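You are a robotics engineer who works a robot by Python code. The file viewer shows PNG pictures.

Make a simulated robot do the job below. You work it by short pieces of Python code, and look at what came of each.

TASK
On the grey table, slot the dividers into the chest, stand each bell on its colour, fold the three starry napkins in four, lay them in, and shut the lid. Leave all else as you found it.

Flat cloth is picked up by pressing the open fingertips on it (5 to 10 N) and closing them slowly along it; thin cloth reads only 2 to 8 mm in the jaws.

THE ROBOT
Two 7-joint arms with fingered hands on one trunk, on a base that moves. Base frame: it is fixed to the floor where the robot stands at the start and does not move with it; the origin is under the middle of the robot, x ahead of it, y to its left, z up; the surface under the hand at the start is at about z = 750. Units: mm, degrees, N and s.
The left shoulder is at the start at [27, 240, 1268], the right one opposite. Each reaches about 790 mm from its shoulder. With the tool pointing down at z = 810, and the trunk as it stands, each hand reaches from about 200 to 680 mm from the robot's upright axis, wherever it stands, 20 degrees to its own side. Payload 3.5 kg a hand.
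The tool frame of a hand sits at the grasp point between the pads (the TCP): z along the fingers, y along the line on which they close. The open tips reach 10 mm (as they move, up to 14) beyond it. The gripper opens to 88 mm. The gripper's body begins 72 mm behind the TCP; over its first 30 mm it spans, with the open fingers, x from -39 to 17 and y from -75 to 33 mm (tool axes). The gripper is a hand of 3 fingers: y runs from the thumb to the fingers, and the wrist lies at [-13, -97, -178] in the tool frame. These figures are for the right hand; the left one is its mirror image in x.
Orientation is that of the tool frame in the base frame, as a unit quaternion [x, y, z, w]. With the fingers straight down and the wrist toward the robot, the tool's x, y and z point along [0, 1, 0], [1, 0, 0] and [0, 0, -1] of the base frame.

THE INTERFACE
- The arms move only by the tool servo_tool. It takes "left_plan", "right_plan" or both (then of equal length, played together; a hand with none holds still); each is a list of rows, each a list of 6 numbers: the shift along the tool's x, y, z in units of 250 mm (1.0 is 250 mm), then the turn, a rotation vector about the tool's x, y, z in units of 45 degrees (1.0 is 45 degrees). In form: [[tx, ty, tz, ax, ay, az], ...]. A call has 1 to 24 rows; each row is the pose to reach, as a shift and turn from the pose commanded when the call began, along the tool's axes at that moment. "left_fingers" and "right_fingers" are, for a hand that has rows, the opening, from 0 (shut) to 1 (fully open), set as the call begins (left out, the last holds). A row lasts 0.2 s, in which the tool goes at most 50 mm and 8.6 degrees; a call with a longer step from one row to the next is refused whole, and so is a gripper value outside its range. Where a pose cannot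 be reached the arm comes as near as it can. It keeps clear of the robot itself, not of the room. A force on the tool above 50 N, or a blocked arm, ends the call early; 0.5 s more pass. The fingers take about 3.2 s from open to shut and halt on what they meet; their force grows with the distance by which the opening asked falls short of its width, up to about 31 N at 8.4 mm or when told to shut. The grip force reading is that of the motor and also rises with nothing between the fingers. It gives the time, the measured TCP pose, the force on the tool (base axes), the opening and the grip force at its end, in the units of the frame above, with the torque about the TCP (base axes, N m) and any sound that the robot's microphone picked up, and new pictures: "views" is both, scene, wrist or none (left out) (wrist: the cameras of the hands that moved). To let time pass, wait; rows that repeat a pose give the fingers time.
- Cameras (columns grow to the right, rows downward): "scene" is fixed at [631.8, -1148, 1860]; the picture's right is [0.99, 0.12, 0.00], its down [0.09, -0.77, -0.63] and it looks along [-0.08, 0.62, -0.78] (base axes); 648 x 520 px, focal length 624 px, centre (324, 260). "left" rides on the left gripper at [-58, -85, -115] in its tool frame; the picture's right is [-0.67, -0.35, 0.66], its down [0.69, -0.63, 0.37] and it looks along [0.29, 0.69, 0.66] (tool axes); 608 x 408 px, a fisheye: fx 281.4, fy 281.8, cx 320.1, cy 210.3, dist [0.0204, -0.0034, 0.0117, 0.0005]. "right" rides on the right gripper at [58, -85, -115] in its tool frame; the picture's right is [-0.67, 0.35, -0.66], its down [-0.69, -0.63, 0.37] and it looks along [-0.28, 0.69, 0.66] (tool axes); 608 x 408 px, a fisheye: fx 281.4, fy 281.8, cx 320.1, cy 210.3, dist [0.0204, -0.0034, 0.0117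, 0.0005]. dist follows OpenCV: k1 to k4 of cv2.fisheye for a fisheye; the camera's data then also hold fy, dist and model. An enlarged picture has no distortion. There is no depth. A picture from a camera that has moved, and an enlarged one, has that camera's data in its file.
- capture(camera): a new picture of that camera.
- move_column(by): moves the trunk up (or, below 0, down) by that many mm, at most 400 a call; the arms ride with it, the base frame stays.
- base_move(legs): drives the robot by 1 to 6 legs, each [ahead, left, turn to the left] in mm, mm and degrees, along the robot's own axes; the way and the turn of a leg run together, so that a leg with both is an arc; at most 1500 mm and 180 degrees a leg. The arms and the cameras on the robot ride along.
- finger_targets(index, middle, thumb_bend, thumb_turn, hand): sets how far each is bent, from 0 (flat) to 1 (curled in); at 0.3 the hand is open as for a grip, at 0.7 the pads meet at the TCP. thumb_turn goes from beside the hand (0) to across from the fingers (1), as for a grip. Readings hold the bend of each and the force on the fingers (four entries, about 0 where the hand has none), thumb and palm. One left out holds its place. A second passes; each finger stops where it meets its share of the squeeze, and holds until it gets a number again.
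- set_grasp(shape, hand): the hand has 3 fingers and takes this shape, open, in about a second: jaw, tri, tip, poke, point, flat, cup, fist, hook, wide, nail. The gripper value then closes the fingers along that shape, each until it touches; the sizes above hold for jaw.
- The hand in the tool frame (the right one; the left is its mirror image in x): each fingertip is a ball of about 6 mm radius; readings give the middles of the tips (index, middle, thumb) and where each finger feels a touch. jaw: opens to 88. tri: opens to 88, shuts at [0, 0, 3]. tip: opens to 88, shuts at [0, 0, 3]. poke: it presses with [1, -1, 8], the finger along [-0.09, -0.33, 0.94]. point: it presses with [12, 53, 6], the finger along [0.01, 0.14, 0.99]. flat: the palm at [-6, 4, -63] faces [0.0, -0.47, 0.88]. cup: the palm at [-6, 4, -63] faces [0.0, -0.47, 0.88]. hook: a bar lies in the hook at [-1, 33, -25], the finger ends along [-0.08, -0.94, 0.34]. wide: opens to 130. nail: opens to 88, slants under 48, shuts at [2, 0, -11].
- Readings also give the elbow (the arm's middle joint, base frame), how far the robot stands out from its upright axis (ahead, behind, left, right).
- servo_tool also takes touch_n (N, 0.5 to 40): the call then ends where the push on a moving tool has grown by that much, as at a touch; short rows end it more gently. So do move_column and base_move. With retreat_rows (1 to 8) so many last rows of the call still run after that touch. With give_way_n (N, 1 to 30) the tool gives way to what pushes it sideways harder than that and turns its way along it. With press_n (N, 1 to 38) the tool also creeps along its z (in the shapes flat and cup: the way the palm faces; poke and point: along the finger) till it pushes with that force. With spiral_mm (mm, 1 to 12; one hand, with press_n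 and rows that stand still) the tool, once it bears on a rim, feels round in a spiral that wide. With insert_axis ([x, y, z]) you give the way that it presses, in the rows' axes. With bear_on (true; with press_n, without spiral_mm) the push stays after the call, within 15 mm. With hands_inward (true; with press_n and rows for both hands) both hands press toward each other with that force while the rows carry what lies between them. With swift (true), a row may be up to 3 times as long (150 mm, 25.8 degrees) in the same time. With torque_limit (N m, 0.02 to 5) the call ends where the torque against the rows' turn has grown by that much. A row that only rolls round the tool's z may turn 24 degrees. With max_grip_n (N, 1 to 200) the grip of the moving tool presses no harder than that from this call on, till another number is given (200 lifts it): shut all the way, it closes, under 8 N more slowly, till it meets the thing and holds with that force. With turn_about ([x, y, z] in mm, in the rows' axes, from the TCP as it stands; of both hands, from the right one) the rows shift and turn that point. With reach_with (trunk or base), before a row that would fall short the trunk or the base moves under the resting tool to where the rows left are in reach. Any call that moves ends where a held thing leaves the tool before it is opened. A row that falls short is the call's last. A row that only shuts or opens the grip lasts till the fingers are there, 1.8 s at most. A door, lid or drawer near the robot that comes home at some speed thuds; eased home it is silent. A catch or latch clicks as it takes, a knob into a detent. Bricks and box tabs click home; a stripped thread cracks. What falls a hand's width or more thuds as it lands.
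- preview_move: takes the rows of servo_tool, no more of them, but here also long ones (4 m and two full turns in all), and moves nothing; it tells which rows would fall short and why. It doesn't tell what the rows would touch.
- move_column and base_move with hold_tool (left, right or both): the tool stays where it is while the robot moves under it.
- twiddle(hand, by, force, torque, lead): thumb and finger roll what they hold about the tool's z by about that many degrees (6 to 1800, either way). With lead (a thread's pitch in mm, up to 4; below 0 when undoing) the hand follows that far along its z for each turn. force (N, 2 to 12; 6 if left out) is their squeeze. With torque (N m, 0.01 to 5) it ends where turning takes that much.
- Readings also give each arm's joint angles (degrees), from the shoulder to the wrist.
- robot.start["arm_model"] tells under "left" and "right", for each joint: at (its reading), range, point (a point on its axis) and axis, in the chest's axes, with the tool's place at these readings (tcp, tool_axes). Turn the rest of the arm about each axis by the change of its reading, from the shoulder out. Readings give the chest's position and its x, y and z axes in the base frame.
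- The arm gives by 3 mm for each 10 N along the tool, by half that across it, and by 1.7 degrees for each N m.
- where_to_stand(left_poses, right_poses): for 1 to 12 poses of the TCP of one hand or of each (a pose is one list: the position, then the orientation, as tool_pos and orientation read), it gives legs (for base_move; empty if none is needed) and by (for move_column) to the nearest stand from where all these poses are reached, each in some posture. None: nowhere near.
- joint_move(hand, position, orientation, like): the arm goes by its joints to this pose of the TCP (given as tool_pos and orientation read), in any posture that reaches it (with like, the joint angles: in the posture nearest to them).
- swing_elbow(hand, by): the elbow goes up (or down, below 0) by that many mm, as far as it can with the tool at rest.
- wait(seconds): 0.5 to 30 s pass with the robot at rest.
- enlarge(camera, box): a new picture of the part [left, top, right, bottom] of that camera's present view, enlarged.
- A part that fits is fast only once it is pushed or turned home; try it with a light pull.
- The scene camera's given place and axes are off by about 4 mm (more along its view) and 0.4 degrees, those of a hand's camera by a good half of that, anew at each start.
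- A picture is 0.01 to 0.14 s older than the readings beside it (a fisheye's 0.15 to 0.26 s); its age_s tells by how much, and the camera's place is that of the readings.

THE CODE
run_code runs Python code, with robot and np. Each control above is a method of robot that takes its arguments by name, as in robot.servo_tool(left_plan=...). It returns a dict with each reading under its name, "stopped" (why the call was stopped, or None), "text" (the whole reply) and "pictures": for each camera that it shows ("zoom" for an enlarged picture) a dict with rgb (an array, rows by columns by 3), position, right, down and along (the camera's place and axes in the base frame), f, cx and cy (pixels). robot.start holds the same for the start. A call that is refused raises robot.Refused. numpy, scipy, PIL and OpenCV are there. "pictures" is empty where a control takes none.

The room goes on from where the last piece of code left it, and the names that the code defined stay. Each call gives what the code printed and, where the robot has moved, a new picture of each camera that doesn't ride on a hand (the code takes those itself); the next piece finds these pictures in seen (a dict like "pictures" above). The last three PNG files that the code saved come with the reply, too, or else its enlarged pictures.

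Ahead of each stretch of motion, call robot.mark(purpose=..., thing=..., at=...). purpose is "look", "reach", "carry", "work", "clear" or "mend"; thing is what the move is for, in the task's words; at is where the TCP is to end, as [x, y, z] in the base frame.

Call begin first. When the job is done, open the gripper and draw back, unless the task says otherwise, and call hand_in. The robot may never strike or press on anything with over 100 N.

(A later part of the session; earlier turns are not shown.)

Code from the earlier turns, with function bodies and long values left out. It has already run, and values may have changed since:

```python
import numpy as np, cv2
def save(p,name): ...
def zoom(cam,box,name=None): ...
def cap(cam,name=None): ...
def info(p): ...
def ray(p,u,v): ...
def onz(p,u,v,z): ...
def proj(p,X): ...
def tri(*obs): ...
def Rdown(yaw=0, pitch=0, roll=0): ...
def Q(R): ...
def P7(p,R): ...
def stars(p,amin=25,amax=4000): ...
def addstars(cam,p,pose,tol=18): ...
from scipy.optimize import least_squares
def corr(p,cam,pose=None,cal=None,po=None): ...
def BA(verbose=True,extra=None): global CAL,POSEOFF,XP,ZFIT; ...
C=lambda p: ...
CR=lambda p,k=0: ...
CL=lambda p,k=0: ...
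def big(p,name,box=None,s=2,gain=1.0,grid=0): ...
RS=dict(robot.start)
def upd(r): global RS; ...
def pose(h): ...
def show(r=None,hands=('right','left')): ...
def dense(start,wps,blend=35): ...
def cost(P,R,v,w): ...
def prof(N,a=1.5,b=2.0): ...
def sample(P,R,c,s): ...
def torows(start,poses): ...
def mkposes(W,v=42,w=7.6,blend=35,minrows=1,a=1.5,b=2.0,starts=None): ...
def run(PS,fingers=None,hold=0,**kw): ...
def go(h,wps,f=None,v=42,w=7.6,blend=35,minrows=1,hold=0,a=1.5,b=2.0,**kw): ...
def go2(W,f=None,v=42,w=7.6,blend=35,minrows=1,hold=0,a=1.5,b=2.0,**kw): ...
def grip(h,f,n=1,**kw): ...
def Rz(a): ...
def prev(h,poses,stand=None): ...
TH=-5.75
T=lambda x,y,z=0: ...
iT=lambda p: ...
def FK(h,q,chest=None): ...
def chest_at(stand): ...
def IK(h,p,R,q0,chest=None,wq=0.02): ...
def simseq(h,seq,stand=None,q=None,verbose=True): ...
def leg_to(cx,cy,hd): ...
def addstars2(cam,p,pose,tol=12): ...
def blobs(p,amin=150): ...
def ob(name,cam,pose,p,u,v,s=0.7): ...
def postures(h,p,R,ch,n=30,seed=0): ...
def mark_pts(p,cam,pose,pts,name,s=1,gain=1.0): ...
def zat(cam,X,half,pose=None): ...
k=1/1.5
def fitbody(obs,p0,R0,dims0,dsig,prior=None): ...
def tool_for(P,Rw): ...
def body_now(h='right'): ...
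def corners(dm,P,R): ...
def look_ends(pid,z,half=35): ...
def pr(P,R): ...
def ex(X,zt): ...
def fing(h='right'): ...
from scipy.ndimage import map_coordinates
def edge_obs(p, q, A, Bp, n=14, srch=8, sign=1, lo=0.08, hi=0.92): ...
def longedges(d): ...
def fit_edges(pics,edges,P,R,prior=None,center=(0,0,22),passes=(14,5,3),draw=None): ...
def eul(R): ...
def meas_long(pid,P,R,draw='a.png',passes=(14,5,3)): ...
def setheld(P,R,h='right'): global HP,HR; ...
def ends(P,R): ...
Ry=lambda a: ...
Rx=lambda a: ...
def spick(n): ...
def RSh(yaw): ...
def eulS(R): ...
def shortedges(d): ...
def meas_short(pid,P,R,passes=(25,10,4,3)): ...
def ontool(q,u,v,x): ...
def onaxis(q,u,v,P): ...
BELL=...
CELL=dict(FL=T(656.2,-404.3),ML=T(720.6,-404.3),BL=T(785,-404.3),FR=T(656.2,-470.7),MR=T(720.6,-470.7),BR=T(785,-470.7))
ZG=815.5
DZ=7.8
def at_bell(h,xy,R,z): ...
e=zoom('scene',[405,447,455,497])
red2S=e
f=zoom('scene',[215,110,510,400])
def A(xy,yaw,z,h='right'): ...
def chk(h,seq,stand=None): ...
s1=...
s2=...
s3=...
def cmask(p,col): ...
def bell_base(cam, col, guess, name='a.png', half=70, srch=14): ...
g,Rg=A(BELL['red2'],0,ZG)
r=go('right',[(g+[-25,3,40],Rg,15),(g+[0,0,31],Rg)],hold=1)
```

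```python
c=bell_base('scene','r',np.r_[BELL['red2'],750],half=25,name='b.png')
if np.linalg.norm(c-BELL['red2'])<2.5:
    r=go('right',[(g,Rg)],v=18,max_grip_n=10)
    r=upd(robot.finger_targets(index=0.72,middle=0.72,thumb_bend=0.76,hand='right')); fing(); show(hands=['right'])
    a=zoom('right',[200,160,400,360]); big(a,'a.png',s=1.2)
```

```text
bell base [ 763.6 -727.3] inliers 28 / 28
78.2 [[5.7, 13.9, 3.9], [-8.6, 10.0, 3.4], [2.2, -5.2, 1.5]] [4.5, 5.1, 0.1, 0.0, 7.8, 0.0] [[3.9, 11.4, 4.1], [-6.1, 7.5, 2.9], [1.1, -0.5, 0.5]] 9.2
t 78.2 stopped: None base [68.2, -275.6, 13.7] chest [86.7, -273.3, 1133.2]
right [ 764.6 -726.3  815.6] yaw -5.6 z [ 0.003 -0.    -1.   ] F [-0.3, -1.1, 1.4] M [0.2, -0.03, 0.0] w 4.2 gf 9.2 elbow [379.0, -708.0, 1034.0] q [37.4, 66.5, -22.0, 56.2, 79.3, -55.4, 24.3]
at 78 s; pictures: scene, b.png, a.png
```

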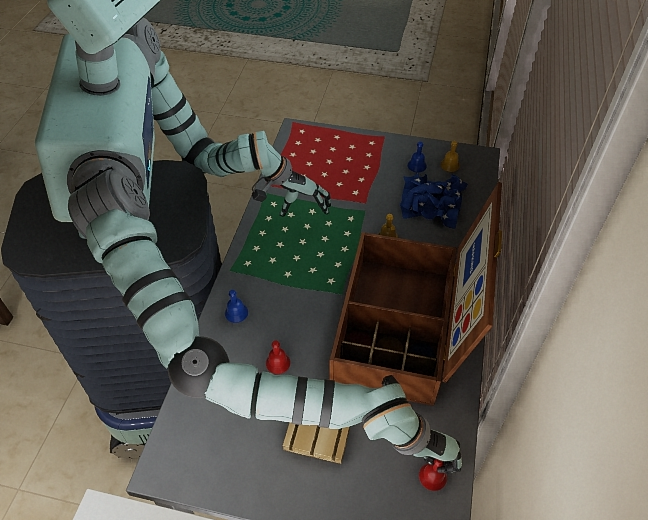

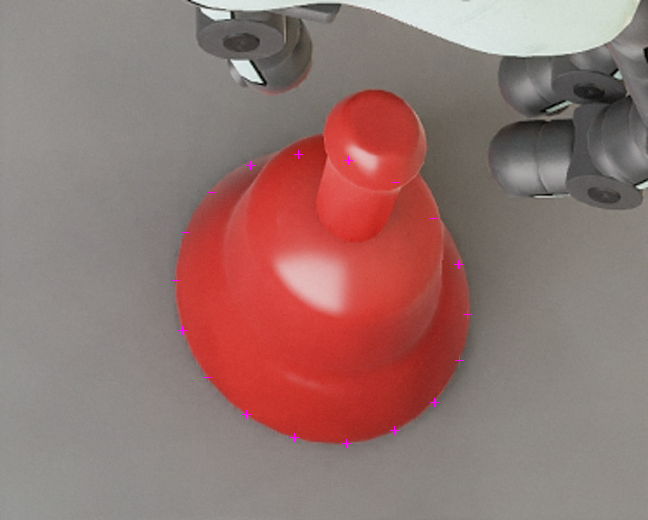

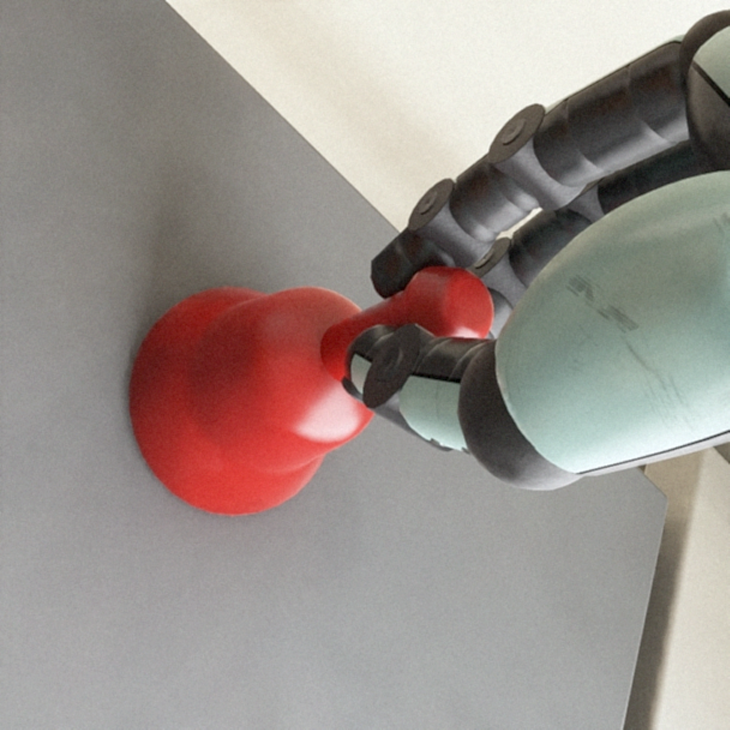

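```python
def hover_measure(h,col,name='a.png'):
    p,R=pose(h); guess=p+R@HB
    c=bell_base(h,col,guess,name=name); hb=R.T@(np.r_[c,guess[2]]-p); print('base in tool',hb.round(1)); return hb
HB=np.array([-0.5,5.5,65.5])
Rc=Rdown(TH+30); tp=np.r_[CELL['MR'][:2],858]-Rc@HB
robot.mark(purpose='carry',thing='red bell',at=[float(tp[0]),float(tp[1]),823])
p,R=pose('right')
r=go('right',[(p+[0,0,35],R,15),(T(775,-600,932),Rdown(TH+12),50),(tp+[0,0,6],Rc,10),(tp,Rc)],hold=2); fing(); show(hands=['right'])
HB=hover_measure('right','r')
s=zat('scene',pose('right')[0]+[0,0,-50],45); big(s,'b.png',s=1.5,gain=1.3)
```

```text
80.4 [[5.7, 13.9, 3.9], [-8.6, 10.0, 3.4], [2.9, -3.7, 1.6]] [4.6, 5.4, 0.1, 0.0, 8.1, 0.0] [[3.8, 10.9, 4.6], [-6.0, 9.2, 3.5], [1.0, 0.3, 1.5]] 9.4
t 80.4 stopped: None base [68.1, -275.6, 13.7] chest [86.5, -273.3, 1133.1]
right [ 664.9 -541.   923.2] yaw 24.0 z [ 0.  0. -1.] F [0.5, -1.2, 0.7] M [0.22, -0.02, 0.14] w 4.2 gf 9.4 elbow [341.0, -752.0, 1093.0] q [29.4, 81.8, -18.1, 105.1, 90.6, -67.4, 37.3]
bell base [ 667.  -539.5] inliers 35 / 35
base in tool [ 0.5  2.5 65.5]
at 80 s; pictures: scene, a.png, b.png
```

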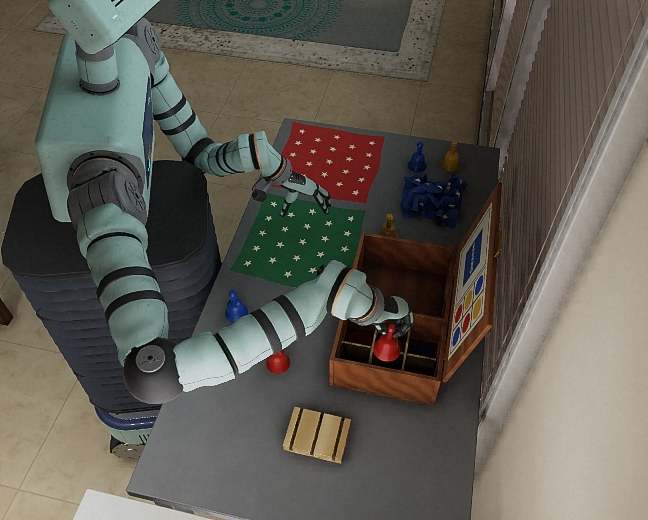

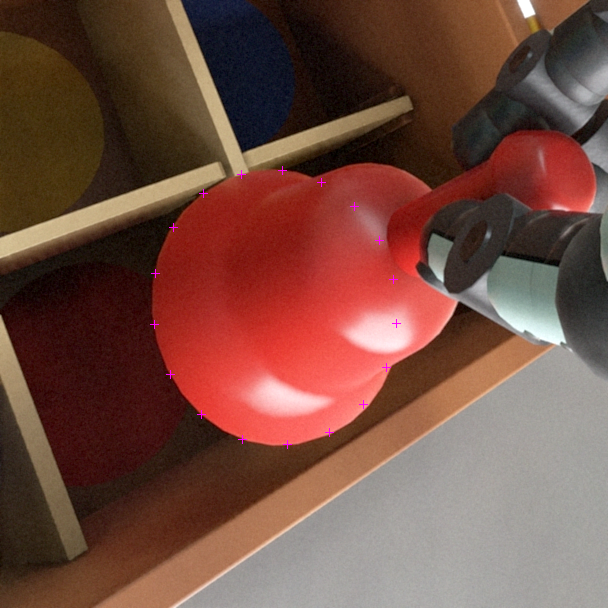

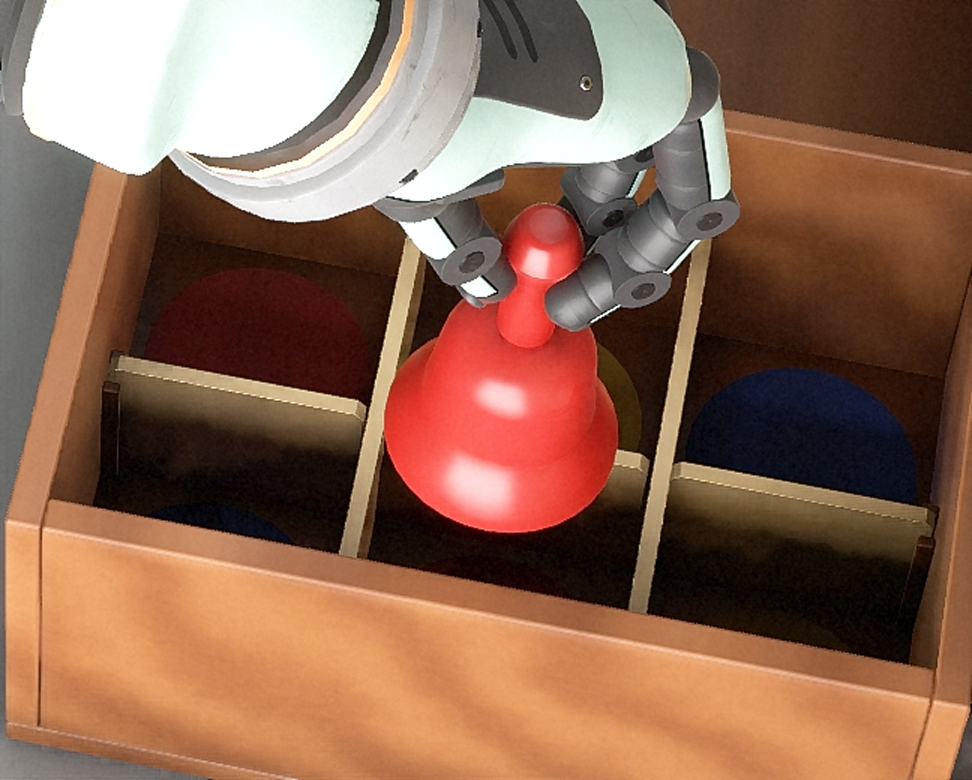

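```python
def place_bell(h,cell,off=(0,0),f=0.34):
    p,R=pose(h); xy=CELL[cell][:2]+T(*off)[:2]
    tp=lambda z:np.r_[xy,z]-R@HB
    r=go(h,[(tp(840),R,8),(tp(768),R)],v=22,b=1.5)
    r=go(h,[(tp(756.3),R)],v=5,touch_n=5,a=0.5); show(hands=[h]); print('base z',(pose(h)[0]+R@HB)[2].round(1))
    p,_=pose(h)
    robot.mark(purpose='clear',thing='bell',at=[float(p[0]),float(p[1]),880])
    r=run({h:[(p+[0,0,0.5],R)]*3},{h:f}); fing(h)
place_bell('right','MR')
c=bell_base('right','r',np.r_[CELL['MR'][:2],757.5],name='b.png'); print(iT(np.r_[c,0]))
BELL['red1']=bell_base('scene','r',np.r_[BELL['red1'],750],half=25,name='c.png') if False else BELL['red1']
g,Rg=A(BELL['red1'],55,ZG); robot.mark(purpose='reach',thing='red bell',at=[float(x) for x in g])
p,R=pose('right')
r=go('right',[(p+R@[0,2,-30],R,8),(p+[-15,0,68],None,25),(g+[25,0,75],Rdown(TH+52),25),(g+[0,0,33],Rg)],hold=2); show(hands=['right'])
c=bell_base('right','r',np.r_[BELL['red1'],750])
b=zoom('scene',[325,290,455,394]); big(b,'c.png',s=1.5,gain=1.5)
```

```text
STOP stopped in row 4 (right hand): the force on the tool changed by as much as was asked; the commanded pose now lies on the row's line, as far along as the tool got
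t 83.7 stopped: stopped in row 4 (right hand): the force on the tool changed by as much as was asked; the commanded pose now lies on the row's line, as far along as the tool got base [68.2, -275.6, 13.7] chest [86.3, -273.1, 1133.1]
right [ 668.  -541.7  824. ] yaw 24.0 z [ 0.  0. -1.] F [-1.1, -1.4, 1.6] M [0.26, -0.07, -0.03] w 4.2 gf 9.2 elbow [336.0, -738.0, 1030.0] q [24.2, 70.7, -21.3, 98.9, 77.1, -59.2, 31.7]
base z 758.5
85.4 [[4.3, 21.5, 2.9], [-9.9, 20.4, 3.3], [0.1, -21.5, 3.3]] [0.1, 0.0, 0.0, 0.0, 0.0, 0.0] [[3.9, 10.3, 3.9], [-5.8, 7.3, 3.8], [0.8, -0.4, 1.8]] 0.0
bell base [ 682.3 -545.7] inliers 14 / 25
[ 733.52 -474.56    0.  ]
t 87.7 stopped: None base [68.2, -275.6, 13.7] chest [85.6, -273.3, 1132.9]
right [ 453.6 -529.5  848.6] yaw 49.0 z [ 0.003  0.001 -1.   ] F [-0.2, -0.6, -0.8] M [0.21, -0.15, 0.04] w 27.8 gf 0.0 elbow [191.0, -797.0, 1099.0] q [-31.1, 80.0, 16.0, 135.8, 83.6, -47.0, 10.8]
bell base [ 454.1 -531.6] inliers 35 / 35
at 88 s; pictures: scene, b.png, a.png, c.png
```

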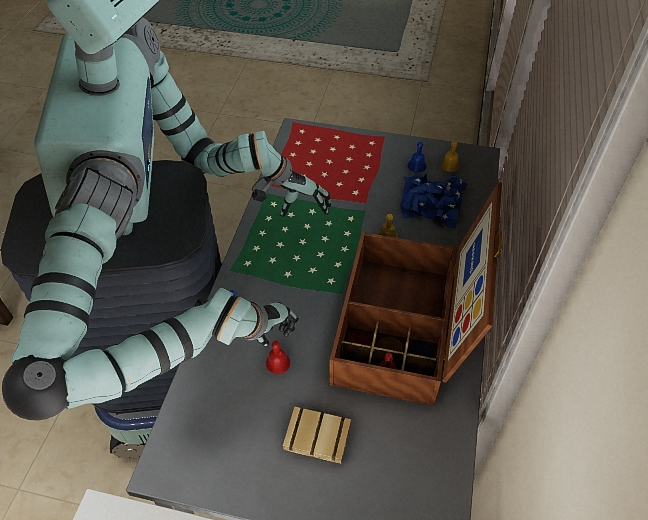

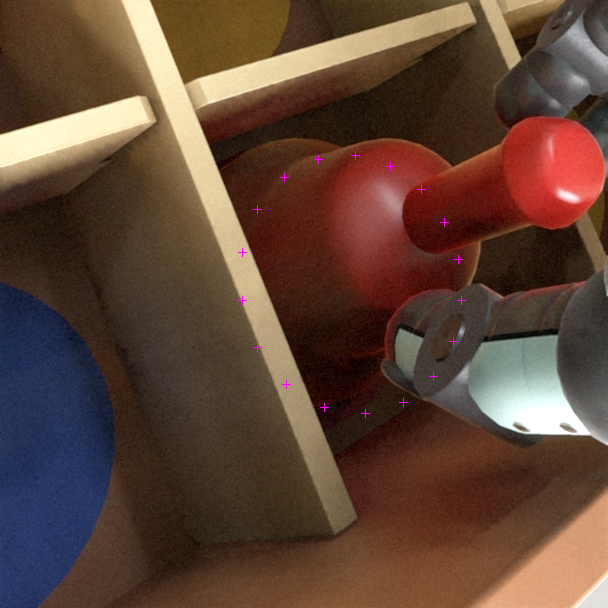

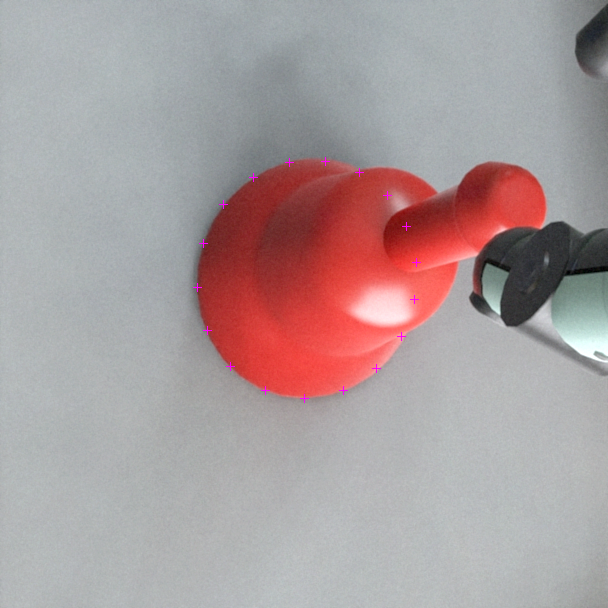

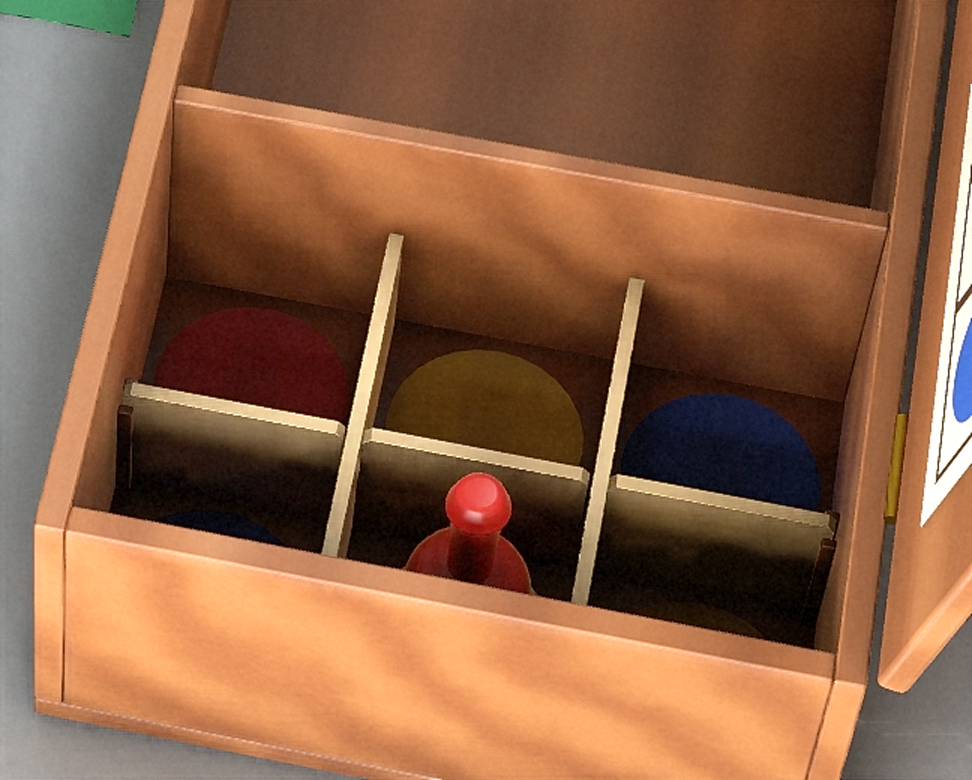

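```python
print('knob',iT(onz(C(b),478*k,506*k,829.3)))
BELL['red1']=c.copy()
def pick_bell(h,name,yaw):
    g,Rg=A(BELL[name],yaw,ZG,h)
    r=go(h,[(g,Rg)],v=18,max_grip_n=10)
    r=upd(robot.finger_targets(index=0.74,middle=0.74,thumb_bend=0.72,hand=h)); fing(h); print(RS[h+'_bend'])
pick_bell('right','red1',55)
HB=np.array([0,1,65.5])
Rc=Rdown(TH-20); tp=np.r_[CELL['FL'][:2],858]-Rc@HB
robot.mark(purpose='carry',thing='red bell',at=[float(tp[0]),float(tp[1]),823])
p,R=pose('right')
r=go('right',[(p+[0,0,35],R,15),(p+[50,10,118],Rdown(TH+35),45),(tp+[0,0,7],Rdown(TH-15),10),(tp,Rc)],hold=2); fing(); show(hands=['right'])
HB=hover_measure('right','r')
s=zat('scene',pose('right')[0]+[0,0,-50],45); big(s,'b.png',s=1.5,gain=1.3)
```

```text
knob [ 724.473 -468.508  829.3  ]
90.3 [[6.5, 7.5, 2.1], [-9.2, 10.0, 1.9], [1.1, -6.5, 2.7]] [3.8, 5.9, 0.0, 0.0, 8.1, 0.0] [[3.0, 6.0, 2.3], [-6.4, 7.6, 2.5], [0.4, -3.5, 2.2]] 9.1
[0.7, 0.67, 0.7, 1.0]
93.4 [[6.5, 7.5, 2.1], [-9.3, 11.0, 2.8], [1.1, -6.5, 2.7]] [3.9, 6.0, 0.0, 0.0, 7.7, 0.0] [[3.0, 5.5, 1.8], [-6.7, 7.9, 2.0], [-0.3, -3.1, 1.8]] 8.7
t 93.4 stopped: None base [68.1, -275.6, 13.7] chest [86.8, -272.4, 1132.4]
right [ 612.7 -467.4  922.2] yaw -25.7 z [-0.    -0.007 -1.   ] F [0.0, -0.4, 0.5] M [0.25, 0.01, -0.11] w 1.2 gf 8.7 elbow [397.0, -622.0, 1285.0] q [-49.3, 146.6, 41.9, 116.4, 84.6, -68.5, 137.1]
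bell base [ 611.5 -470.5] inliers 35 / 35
base in tool [-2.9  0.  65.5]
at 93 s; pictures: scene, a.png, b.png
```

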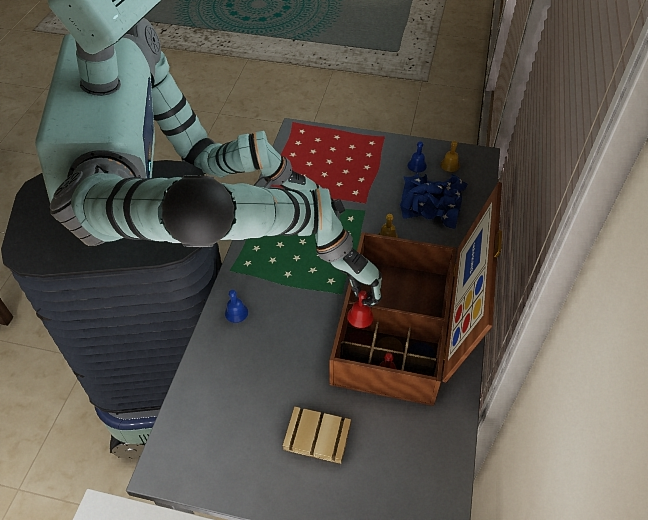

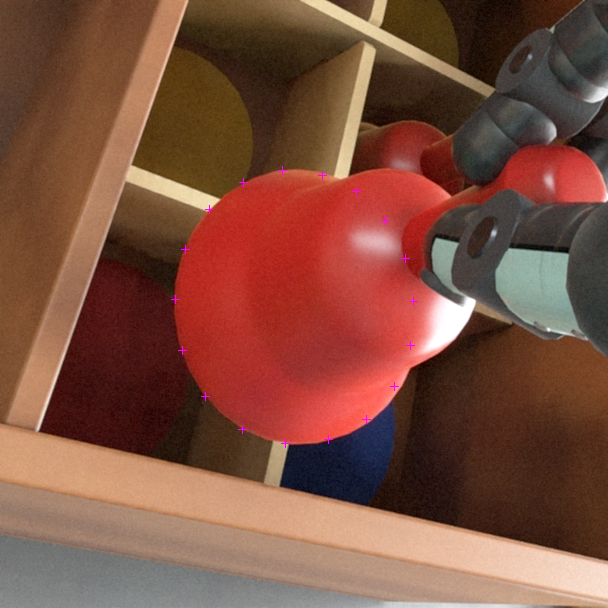

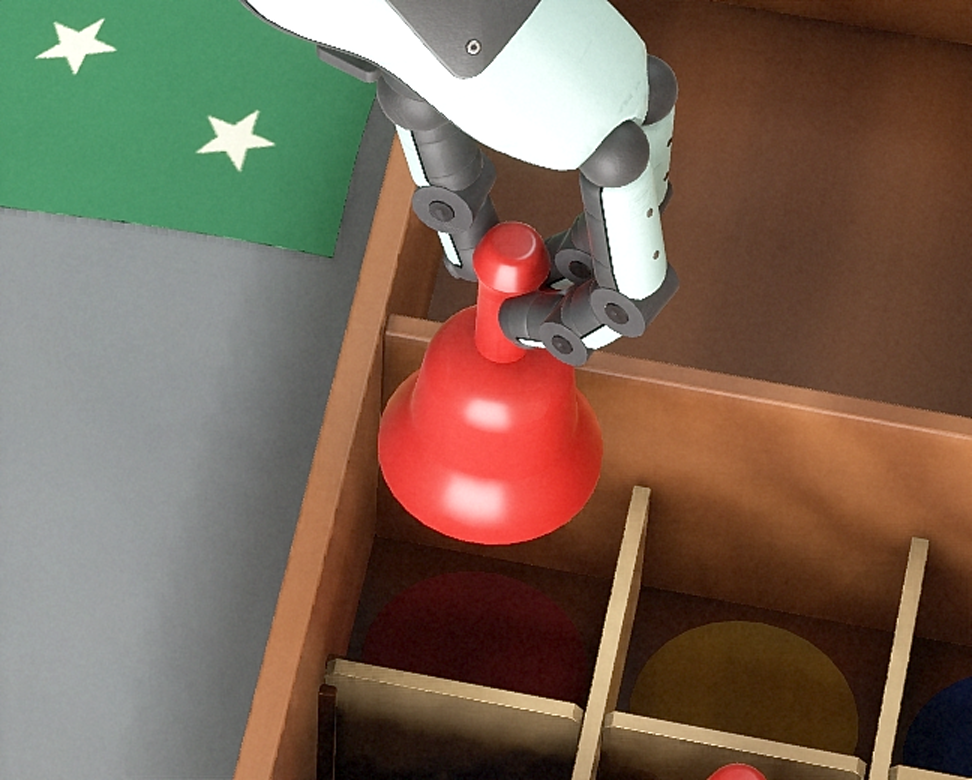

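```python
p,R=pose('right')
dn=[(p+[0,0,-z],R) for z in (30,60,99)]
chk('right',dn); chk('right',dn+[(p+[0,0,-30],R)]+s3)
postures('right',p,R,None,16)
```

```text
right hand would fall short: row 2, 3 (row 2: joint 1, 2 at its end (1 is at the shoulder); short by 7.0 mm and 0.0 degrees; another posture of the arm reaches the last pose; with reach_with the robot looks for a place from which the rows are in reach)
right hand would fall short: row 2, 3, 4, 5, 6, 7, 8, 9 (row 2: joint 1, 2 at its end (1 is at the shoulder); short by 7.0 mm and 0.0 degrees; another posture of the arm reaches the last pose; with reach_with the robot looks for a place from which the rows are in reach)
[  38.   -1.   18.  122.   30. -147.   72.] [ 343. -433.  873.]
[  41.   -9.   25.  123.   15. -137.   56.] [ 337. -391.  883.]
[  43.  -14.   29.  123.    8. -131.   48.] [ 334. -369.  891.]
[  48.  -20.   36.  123.   -2. -123.   37.] [ 330. -337.  908.]
[  37.   50.  -15.  122.   88. -152.  134.] [ 388. -654.  967.]
[  60.   77.  -52.  124.   86. -115.  137.] [ 411. -701. 1113.]
[-52. 145.  45. 116.  84. -70. 136.] [ 400. -628. 1276.]
[  37.   52.  -17.  122.  146.  149. -168.] [ 390. -660.  975.]
[  39.   57.  -21.  123.  155.  143. -158.] [ 395. -673.  997.]
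[  41.   61.  -25.  123.  162.  138. -151.] [ 398. -682. 1016.]
[  41.   61.  -25.  123.  162.  138. -151.] [ 398. -682. 1016.]
[  74.   81.  -70.  124. -162.  105. -109.] [ 415. -697. 1157.]
[  74.   81.  -70.  124. -162.  105. -109.] [ 415. -697. 1157.]
[  88.   82.  -87.  124. -156.   98. -101.] [ 418. -689. 1190.]
at 93 s; pictures: scene
```

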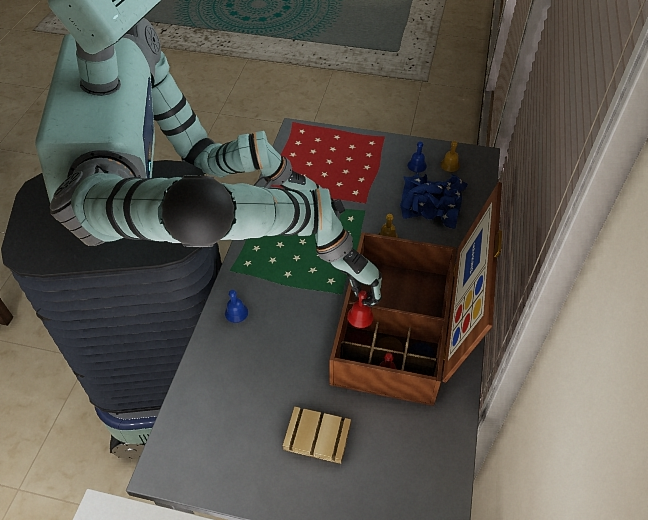

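```python
for yaw in (-30,-10,0,10):
    Rc=Rdown(TH+yaw); print(yaw,end=' '); chk('right',[(np.r_[CELL['FL'][:2],z]-Rc@HB,Rc) for z in (850,810,780,757)])
q0=np.array(RS['right_joint angles'])
def jpath(h,q0,q1,n=9):
    for t in np.linspace(0,1,n):
        P,Rr,pts=FK(h,q0+(q1-q0)*t); print(P.round(),'z',Rr[:,2].round(2),'elbow',pts[3].round())
q1,e,_=IK('right',p,R,np.array([42,65,-27,123,85,-128,135.]),wq=0.002); print(q1.round(),e); jpath('right',q0,q1)
```

```text
-30 right hand would fall short: row 2, 3, 4 (row 2: joint 1, 2 at its end (1 is at the shoulder); short by 16.0 mm and 0.0 degrees; another posture of the arm reaches the last pose; with reach_with the robot looks for a place from which the rows are in reach)
-10 right hand would fall short: row 3, 4 (row 3: joint 1, 2 at its end (1 is at the shoulder); short by 7.0 mm and 0.0 degrees; another posture of the arm reaches the last pose; with reach_with the robot looks for a place from which the rows are in reach)
0 right hand would fall short: row 4 (row 4: joint 1, 2 at its end (1 is at the shoulder); short by 16.0 mm and 0.0 degrees; another posture of the arm reaches the last pose; with reach_with the robot looks for a place from which the rows are in reach)
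10 right hand would fall short: row 4 (row 4: joint 1, 2 at its end (1 is at the shoulder); short by 5.0 mm and 0.0 degrees; another posture of the arm reaches the last pose; with reach_with the robot looks for a place from which the rows are in reach)
[  44.   65.  -30.  123.   87. -133.  135.] 2.552110643741305e-05
[ 611. -466.  925.] z [ 0.   -0.01 -1.  ] elbow [ 399. -620. 1285.]
[ 631. -549.  977.] z [ 0.11 -0.09 -0.99] elbow [ 360. -666. 1295.]
[ 627. -618. 1005.] z [ 0.16 -0.13 -0.98] elbow [ 324. -709. 1283.]
[ 613. -662. 1006.] z [ 0.16 -0.13 -0.98] elbow [ 299. -743. 1252.]
[ 601. -677.  987.] z [ 0.12 -0.09 -0.99] elbow [ 289. -766. 1206.]
[ 597. -661.  958.] z [ 0.08 -0.04 -1.  ] elbow [ 296. -773. 1154.]
[ 600. -616.  931.] z [ 0.03  0.   -1.  ] elbow [ 321. -763. 1104.]
[ 608. -549.  918.] z [-0.    0.02 -1.  ] elbow [ 358. -735. 1064.]
[ 613. -467.  922.] z [-0.   -0.01 -1.  ] elbow [ 402. -690. 1040.]
at 93 s; pictures: scene
```

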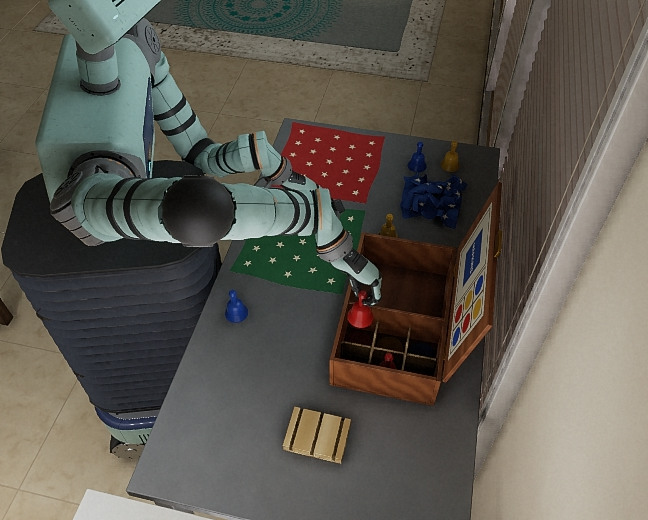

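```python
Rc=Rdown(TH-12); pt=np.r_[CELL['FL'][:2],880]-Rc@HB
for seed in ([42,65,-27,123,85,-128,135],[37,50,-15,122,88,-152,134],[60,77,-52,124,86,-115,137]):
    q1,e,_=IK('right',pt,Rc,np.array(seed,float),wq=0.002)
    Ps=np.array([FK('right',q0+(q1-q0)*t)[0] for t in np.linspace(0,1,21)]); print(q1.round(),'min z',Ps[:,2].min().round(),'min y',Ps[:,1].min().round(),'max x',Ps[:,0].max().round())
q1,e,_=IK('right',pt,Rc,np.array([42,62,-25,123,85,-128,128.]),wq=0.002)
robot.mark(purpose='mend',thing='red bell',at=[float(x) for x in pt])
try:
    r=upd(robot.joint_move(hand='right',position=[float(x) for x in pt],orientation=Q(Rc),like=[float(x) for x in q1])); show(hands=['right']); fing()
    HB=hover_measure('right','r')
    p,R=pose('right'); chk('right',[(p+[0,0,-z],R) for z in (40,80,123)])
except robot.Refused as e: print(e)
```

```text
[  43.   67.  -25.  124.   88. -128.  124.] min z 925.0 min y -662.0 max x 631.0
[  37.   50.  -10.  124.   89. -148.  123.] min z 925.0 min y -682.0 max x 631.0
[  59.   80.  -48.  125.   86. -109.  125.] min z 925.0 min y -654.0 max x 631.0
it found no way there; nothing moved
at 93 s; pictures: scene
```

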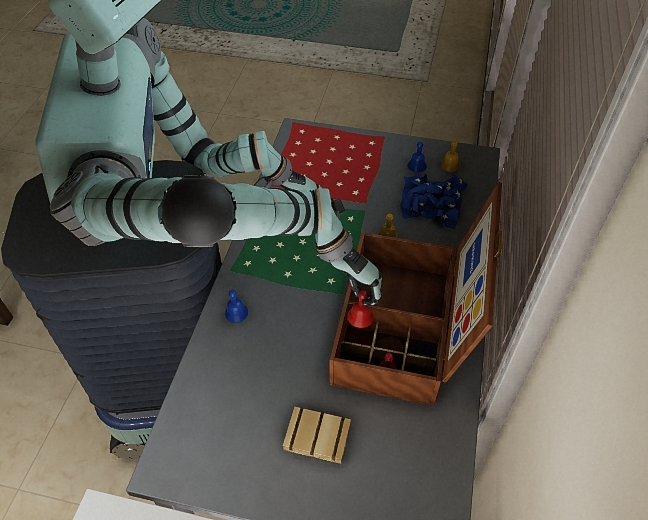

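```python
res=[]
for y_ in (-500,-540,-580):
  for yaw in (-12,10):
    for seed in ([42,65,-27,123,85,-128,120],[50,82,-40,124,86,-100,110],[20,85,-10,124,86,-90,100]):
        pt=np.array([615,y_,950.]); Rc=Rdown(TH+yaw)
        q1,e,_=IK('right',pt,Rc,np.array(seed,float),wq=0.002)
        Ps=np.array([FK('right',q0+(q1-q0)*t)[0] for t in np.linspace(0,1,21)]); a_,b_=Ps[0],Ps[-1]
        t=np.clip((Ps-a_)@(b_-a_)/((b_-a_)@(b_-a_)),0,1); dev=np.linalg.norm(Ps-a_-t[:,None]*(b_-a_),axis=1).max()
        print(y_,yaw,q1.round(),'dev',dev.round(),'len',np.linalg.norm(np.diff(Ps,axis=0),axis=1).sum().round(),'minz',Ps[:,2].min().round())
```

```text
-500 -12 [  37.   70.  -18.  124.   87. -122.  116.] dev 166.0 len 407.0 minz 925.0
-500 -12 [  51.   85.  -40.  125.   85. -104.  118.] dev 159.0 len 387.0 minz 925.0
-500 -12 [  40.   76.  -23.  124.   86. -116.  117.] dev 162.0 len 395.0 minz 925.0
-500 10 [  27.   65.   -3.  123.   84. -108.   81.] dev 152.0 len 376.0 minz 925.0
-500 10 [ 42.  91. -33. 124.  81. -79.  85.] dev 133.0 len 327.0 minz 925.0
-500 10 [ 30.  79. -14. 123.  83. -94.  83.] dev 137.0 len 339.0 minz 925.0
-540 -12 [  27.   72.   -7.  123.   85. -117.  107.] dev 129.0 len 366.0 minz 925.0
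-540 -12 [ 41.  92. -33. 124.  83. -94. 110.] dev 117.0 len 335.0 minz 925.0
-540 -12 [  31.   83.  -18.  123.   84. -104.  108.] dev 118.0 len 339.0 minz 925.0
-540 10 [  20.   63.    7.  121.   85. -109.   72.] dev 125.0 len 358.0 minz 925.0
-540 10 [ 22.  91. -13. 121.  83. -76.  76.] dev 89.0 len 271.0 minz 925.0
-540 10 [ 20.  85.  -6. 121.  84. -84.  75.] dev 94.0 len 285.0 minz 925.0
-580 -12 [  18.   69.    5.  121.   83. -115.   97.] dev 103.0 len 349.0 minz 925.0
-580 -12 [ 30.  99. -26. 122.  82. -82. 102.] dev 78.0 len 285.0 minz 925.0
-580 -12 [ 20.  89.  -9. 121.  83. -93. 100.] dev 79.0 len 289.0 minz 925.0
-580 10 [  16.   59.   17.  118.   86. -110.   63.] dev 108.0 len 360.0 minz 925.0
-580 10 [  9.  80.   8. 118.  85. -86.  65.] dev 72.0 len 274.0 minz 925.0
-580 10 [  8.  83.   6. 118.  85. -82.  65.] dev 66.0 len 261.0 minz 925.0
at 93 s; pictures: none, as the robot has not moved
```

```python
pt=np.array([615,-515,945.]); Rc=Rdown(TH+0)
q1,e,_=IK('right',pt,Rc,np.array([33,70,-15,123,85,-108,95.]),wq=0.002); print(q1.round())
robot.mark(purpose='mend',thing='red bell',at=[float(x) for x in pt])
try:
    r=upd(robot.joint_move(hand='right',position=[float(x) for x in pt],orientation=Q(Rc),like=[float(x) for x in q1])); show(hands=['right']); fing()
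    Rc=Rdown(TH-15); chk('right',[(np.r_[CELL['FL'][:2],z]-Rc@HB,Rc) for z in (860,810,757)])
    HB=hover_measure('right','r')
except robot.Refused as e: print(e)
```

```text
[  28.   73.  -10.  124.   82. -106.   94.]
t 95.9 stopped: None base [68.2, -275.6, 13.7] chest [86.3, -272.9, 1133.5]
right [ 614.9 -514.6  945.3] yaw -5.8 z [ 0.003 -0.    -1.   ] F [-1.4, -0.5, 0.1] M [0.24, -0.22, -0.13] w 1.2 gf 8.7 elbow [347.0, -741.0, 1061.0] q [28.8, 74.6, -11.5, 124.0, 82.1, -105.0, 94.9]
95.9 [[6.5, 7.5, 2.1], [-9.3, 11.0, 2.8], [1.1, -6.5, 2.7]] [3.8, 6.0, 0.1, 0.0, 7.8, 0.0] [[2.6, 6.2, 2.4], [-6.3, 7.7, 1.6], [-2.1, -2.6, 1.7]] 8.7
every row is in reach
bell base [ 615.2 -517.6] inliers 35 / 35
base in tool [-3.   0.4 65.5]
at 96 s; pictures: scene, a.png
```

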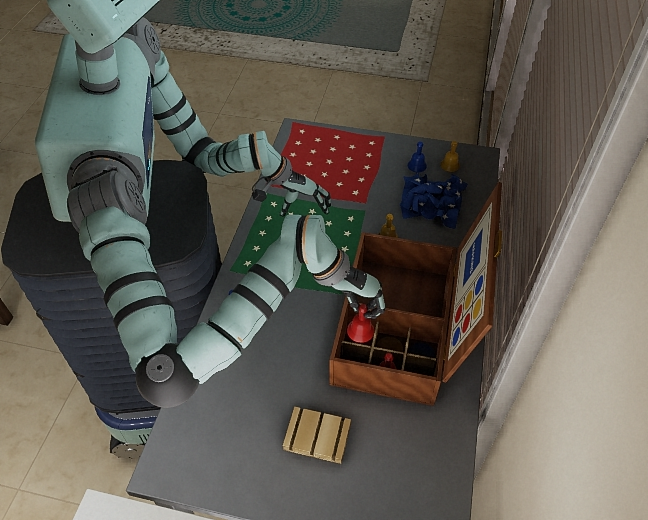

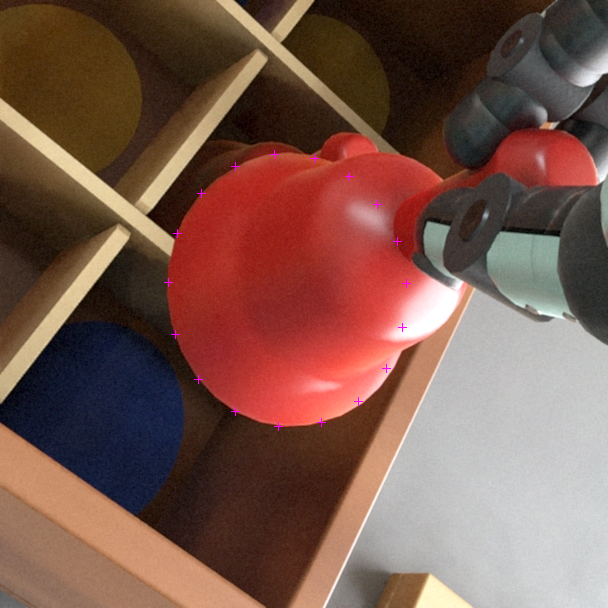

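```python
def ok(PS):
    N=len(next(iter(PS.values()))); idx=np.unique(np.linspace(0,N-1,min(N,24)).round().astype(int))
    t=robot.preview_move(**{h+'_plan':torows(pose(h),[PS[h][i] for i in idx]) for h in PS})['text']
    if 'every row is in reach' not in t: raise RuntimeError(t)
_run=run
def run(PS,fingers=None,hold=0,check=True,**kw):
    if check: ok(PS)
    r=_run(PS,fingers,hold,**kw)
    for l in r['text'].split('\n'):
        if 'out of reach' in l or 'sound' in l or 'heard' in l: print('!!',l)
    return r
def place_bell(h,cell,Rc=None,off=(0,0),f=0.26):
    p,R=pose(h); R=R if Rc is None else Rc; xy=CELL[cell][:2]+T(*off)[:2]
    tp=lambda z:np.r_[xy,z]-R@HB
    r=go(h,([(tp(868),R,8)] if Rc is not None else [])+[(tp(845),R,8),(tp(768),R)],v=22,b=1.5)
    r=go(h,[(tp(756.8),R)],v=5,touch_n=5,a=0.5); show(hands=[h]); print('base z',(pose(h)[0]+R@HB)[2].round(1))
    p,_=pose(h)
    robot.mark(purpose='clear',thing='bell',at=[float(p[0]),float(p[1]),880])
    r=run({h:[(p+[0,0,0.5]+R@[0,1,0],R)]*3},{h:f}); fing(h)
robot.mark(purpose='carry',thing='red bell',at=[613,-467,823])
place_bell('right','FL',Rdown(TH-15),off=(1,0))
a=zoom('right',[200,160,400,360]); big(a,'a.png',s=1.2,gain=1.3)
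s=zat('scene',pose('right')[0],45); big(s,'b.png',s=1.5,gain=1.3)
```

```text
t 99.2 stopped: None base [68.1, -275.6, 13.7] chest [85.8, -272.6, 1133.5]
right [ 613.3 -465.   823.7] yaw -20.9 z [-0.003  0.001 -1.   ] F [-1.5, -1.4, 3.1] M [0.33, -0.01, -0.03] w 0.8 gf 9.2 elbow [373.0, -690.0, 993.0] q [34.3, 59.7, -35.3, 117.6, 62.4, -111.6, 120.3]
base z 758.2
100.2 [[6.6, 15.6, 2.5], [-9.9, 19.8, 2.7], [1.2, -15.3, 2.0]] [0.0, 0.1, 0.0, 0.0, 2.4, 0.1] [None, None, [-0.5, -33.8, -25.2]] 0.0
at 100 s; pictures: scene, a.png, b.png
```

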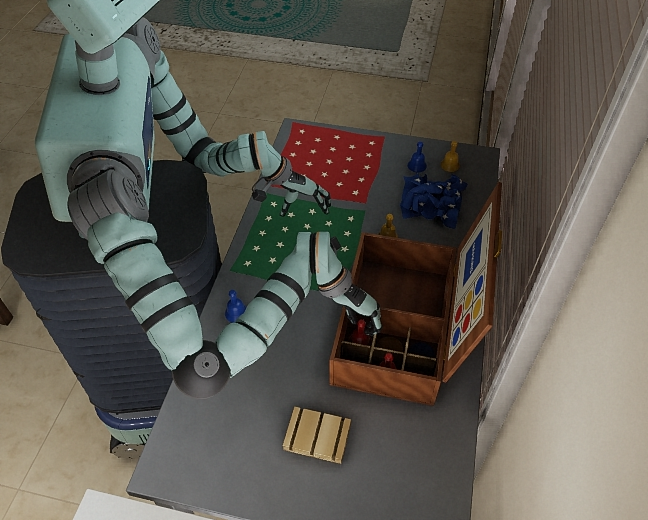

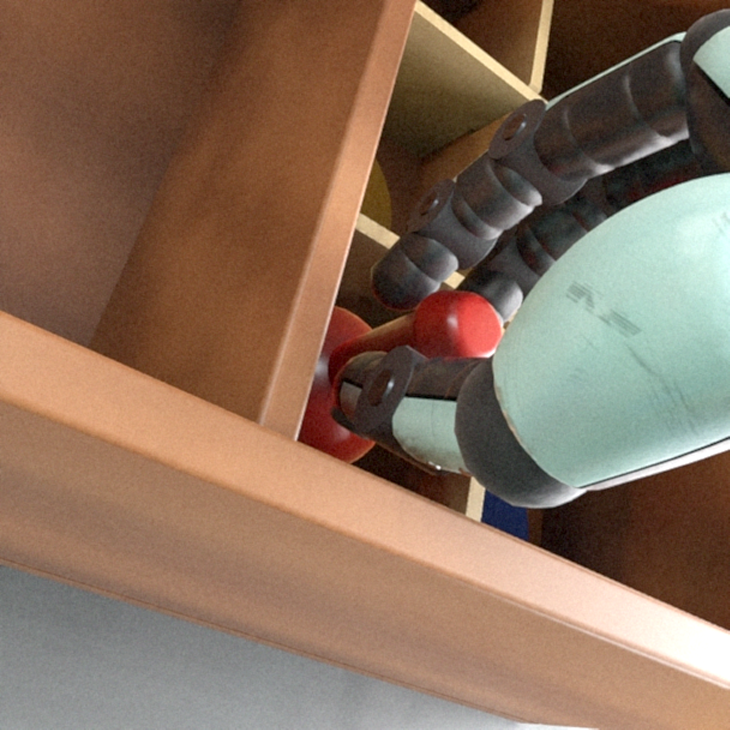

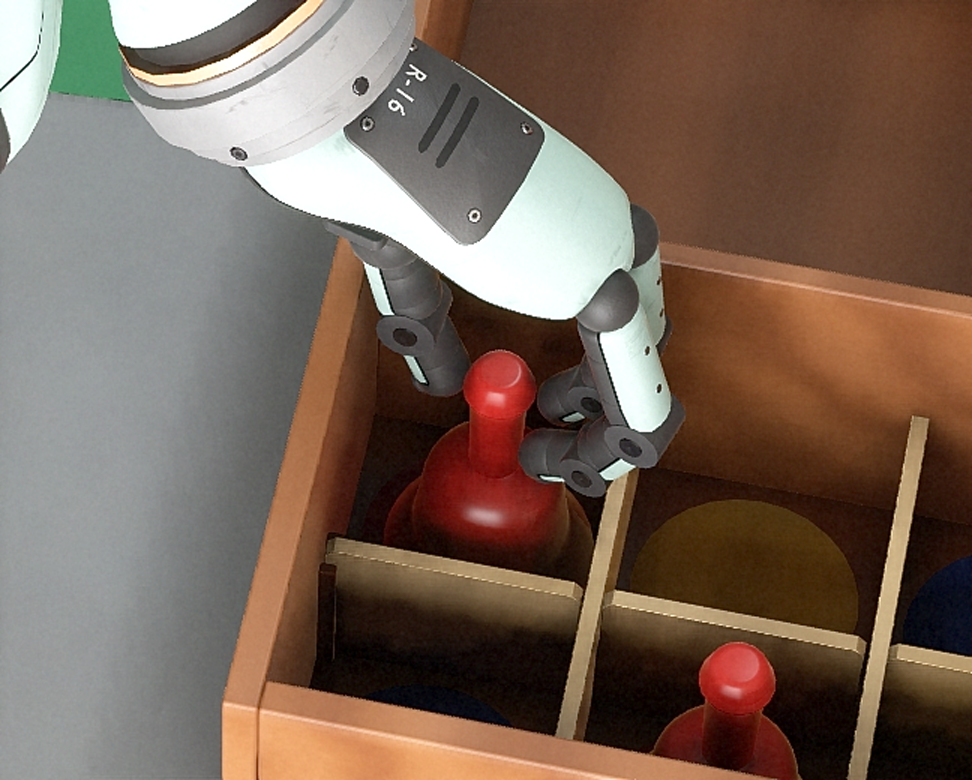

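```python
g,Rg=A(BELL['yellow1'],80,ZG); robot.mark(purpose='reach',thing='yellow bell',at=[float(x) for x in g])
p,R=pose('right')
r=go('right',[(p+R@[0,1,-28],R,6),(p+[5,15,65],Rdown(TH-10),25),(g+[-3,-25,72],Rdown(TH+76),25),(g+[0,0,33],Rg)],hold=2,f=0.27); show(hands=['right'])
c=bell_base('right','y',np.r_[BELL['yellow1'],750]); print(BELL['yellow1'])
b=zoom('scene',[325,290,455,394]); big(b,'c.png',s=1.5,gain=1.5)
```

```text
t 104.1 stopped: None base [68.2, -275.6, 13.7] chest [86.8, -271.8, 1133.5]
right [ 652.7 -168.7  848.8] yaw 74.0 z [ 0.004 -0.001 -1.   ] F [-1.7, -1.5, 0.0] M [0.31, -0.44, -0.25] w 25.2 gf 0.0 elbow [465.0, -495.0, 996.0] q [63.6, 28.1, -41.6, 74.4, 86.5, -75.8, 4.0]
bell base [ 653.7 -170.2] inliers 35 / 35
[ 654.412 -170.563]
at 104 s; pictures: scene, a.png, c.png
```

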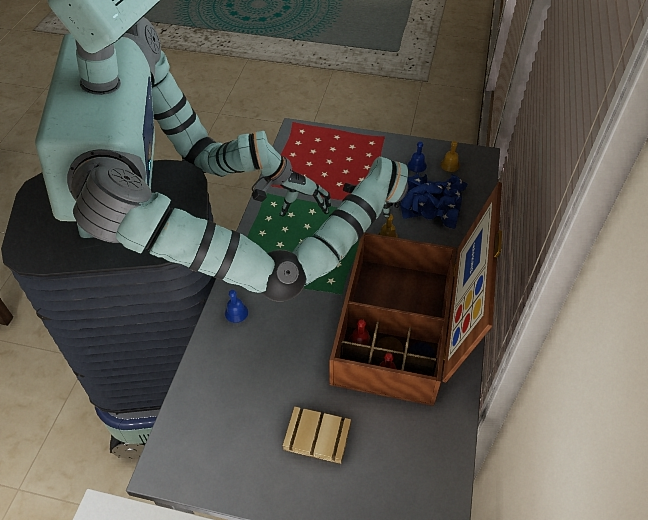

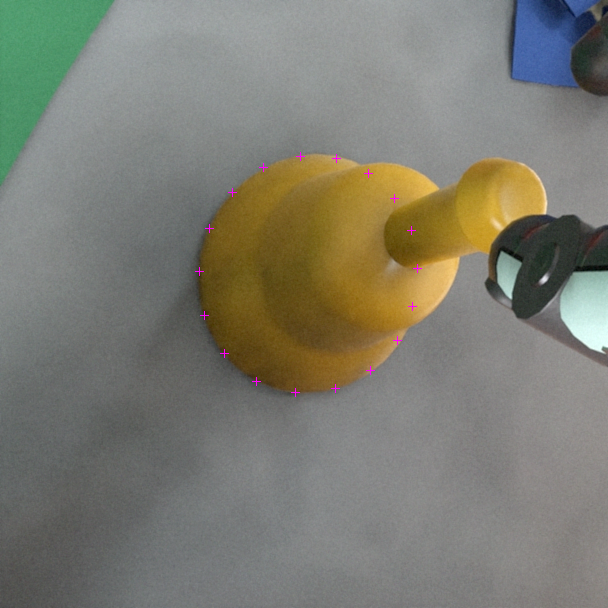

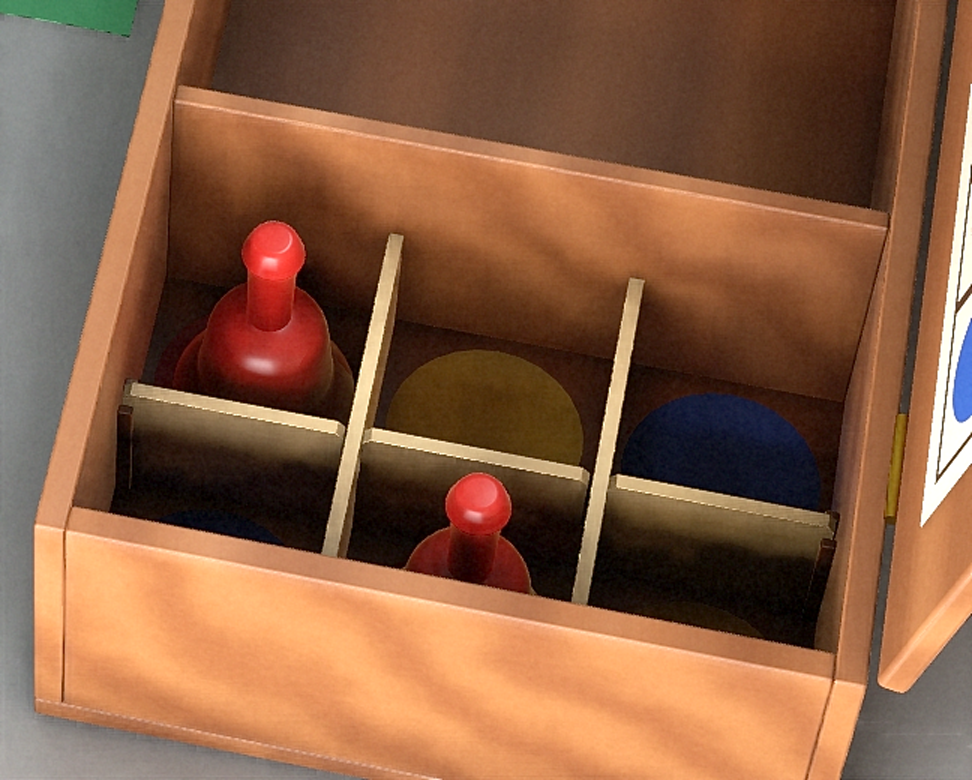

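```python
BELL['yellow1']=c.copy(); pick_bell('right','yellow1',80)
HB=np.array([-1.5,0.5,65.5])
Rc=Rdown(TH+94); tp=np.r_[(CELL['BR']+T(-1.5,2))[:2],860]-Rc@HB
robot.mark(purpose='carry',thing='yellow bell',at=[float(tp[0]),float(tp[1]),823])
p,R=pose('right')
r=go('right',[(p+[0,0,40],R,15),(p+[5,-15,122],Rdown(TH+82),45),(tp+T(-12,25,8),Rdown(TH+92),15),(tp,Rc)],hold=2); fing(); show(hands=['right'])
HB=hover_measure('right','y')
s=zat('scene',pose('right')[0]+[0,0,-20],70); big(s,'b.png',s=1.5,gain=1.3)
```

```text
106.5 [[5.9, 8.4, 1.4], [-8.4, 7.6, 1.2], [1.0, -9.7, 2.7]] [3.6, 5.1, 0.0, 0.0, 8.0, 0.1] [[2.6, 5.1, 1.6], [-6.2, 5.0, 2.8], [-0.4, -5.9, 3.1]] 8.4
[0.7, 0.7, 0.7, 1.0]
109.6 [[5.4, 7.8, 2.7], [-9.1, 8.1, -0.3], [-1.2, -8.6, 3.1]] [4.2, 6.5, 0.0, 0.0, 8.6, 0.1] [[2.9, 5.2, 2.6], [-5.6, 4.3, 2.5], [-1.0, -5.1, 2.0]] 9.3
t 109.6 stopped: None base [68.1, -275.6, 13.7] chest [87.2, -272.8, 1133.1]
right [ 731.9 -546.3  925.3] yaw 88.4 z [-0.006 -0.002 -1.   ] F [-1.5, 0.7, -1.2] M [-0.01, -0.04, -0.24] w 3.6 gf 9.3 elbow [454.0, -635.0, 1075.0] q [62.6, 57.6, -22.0, 44.6, 133.9, -116.4, -41.2]
bell base [ 733.2 -544.1] inliers 35 / 35
base in tool [-1.6  2.4 65.5]
at 110 s; pictures: scene, a.png, b.png
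```

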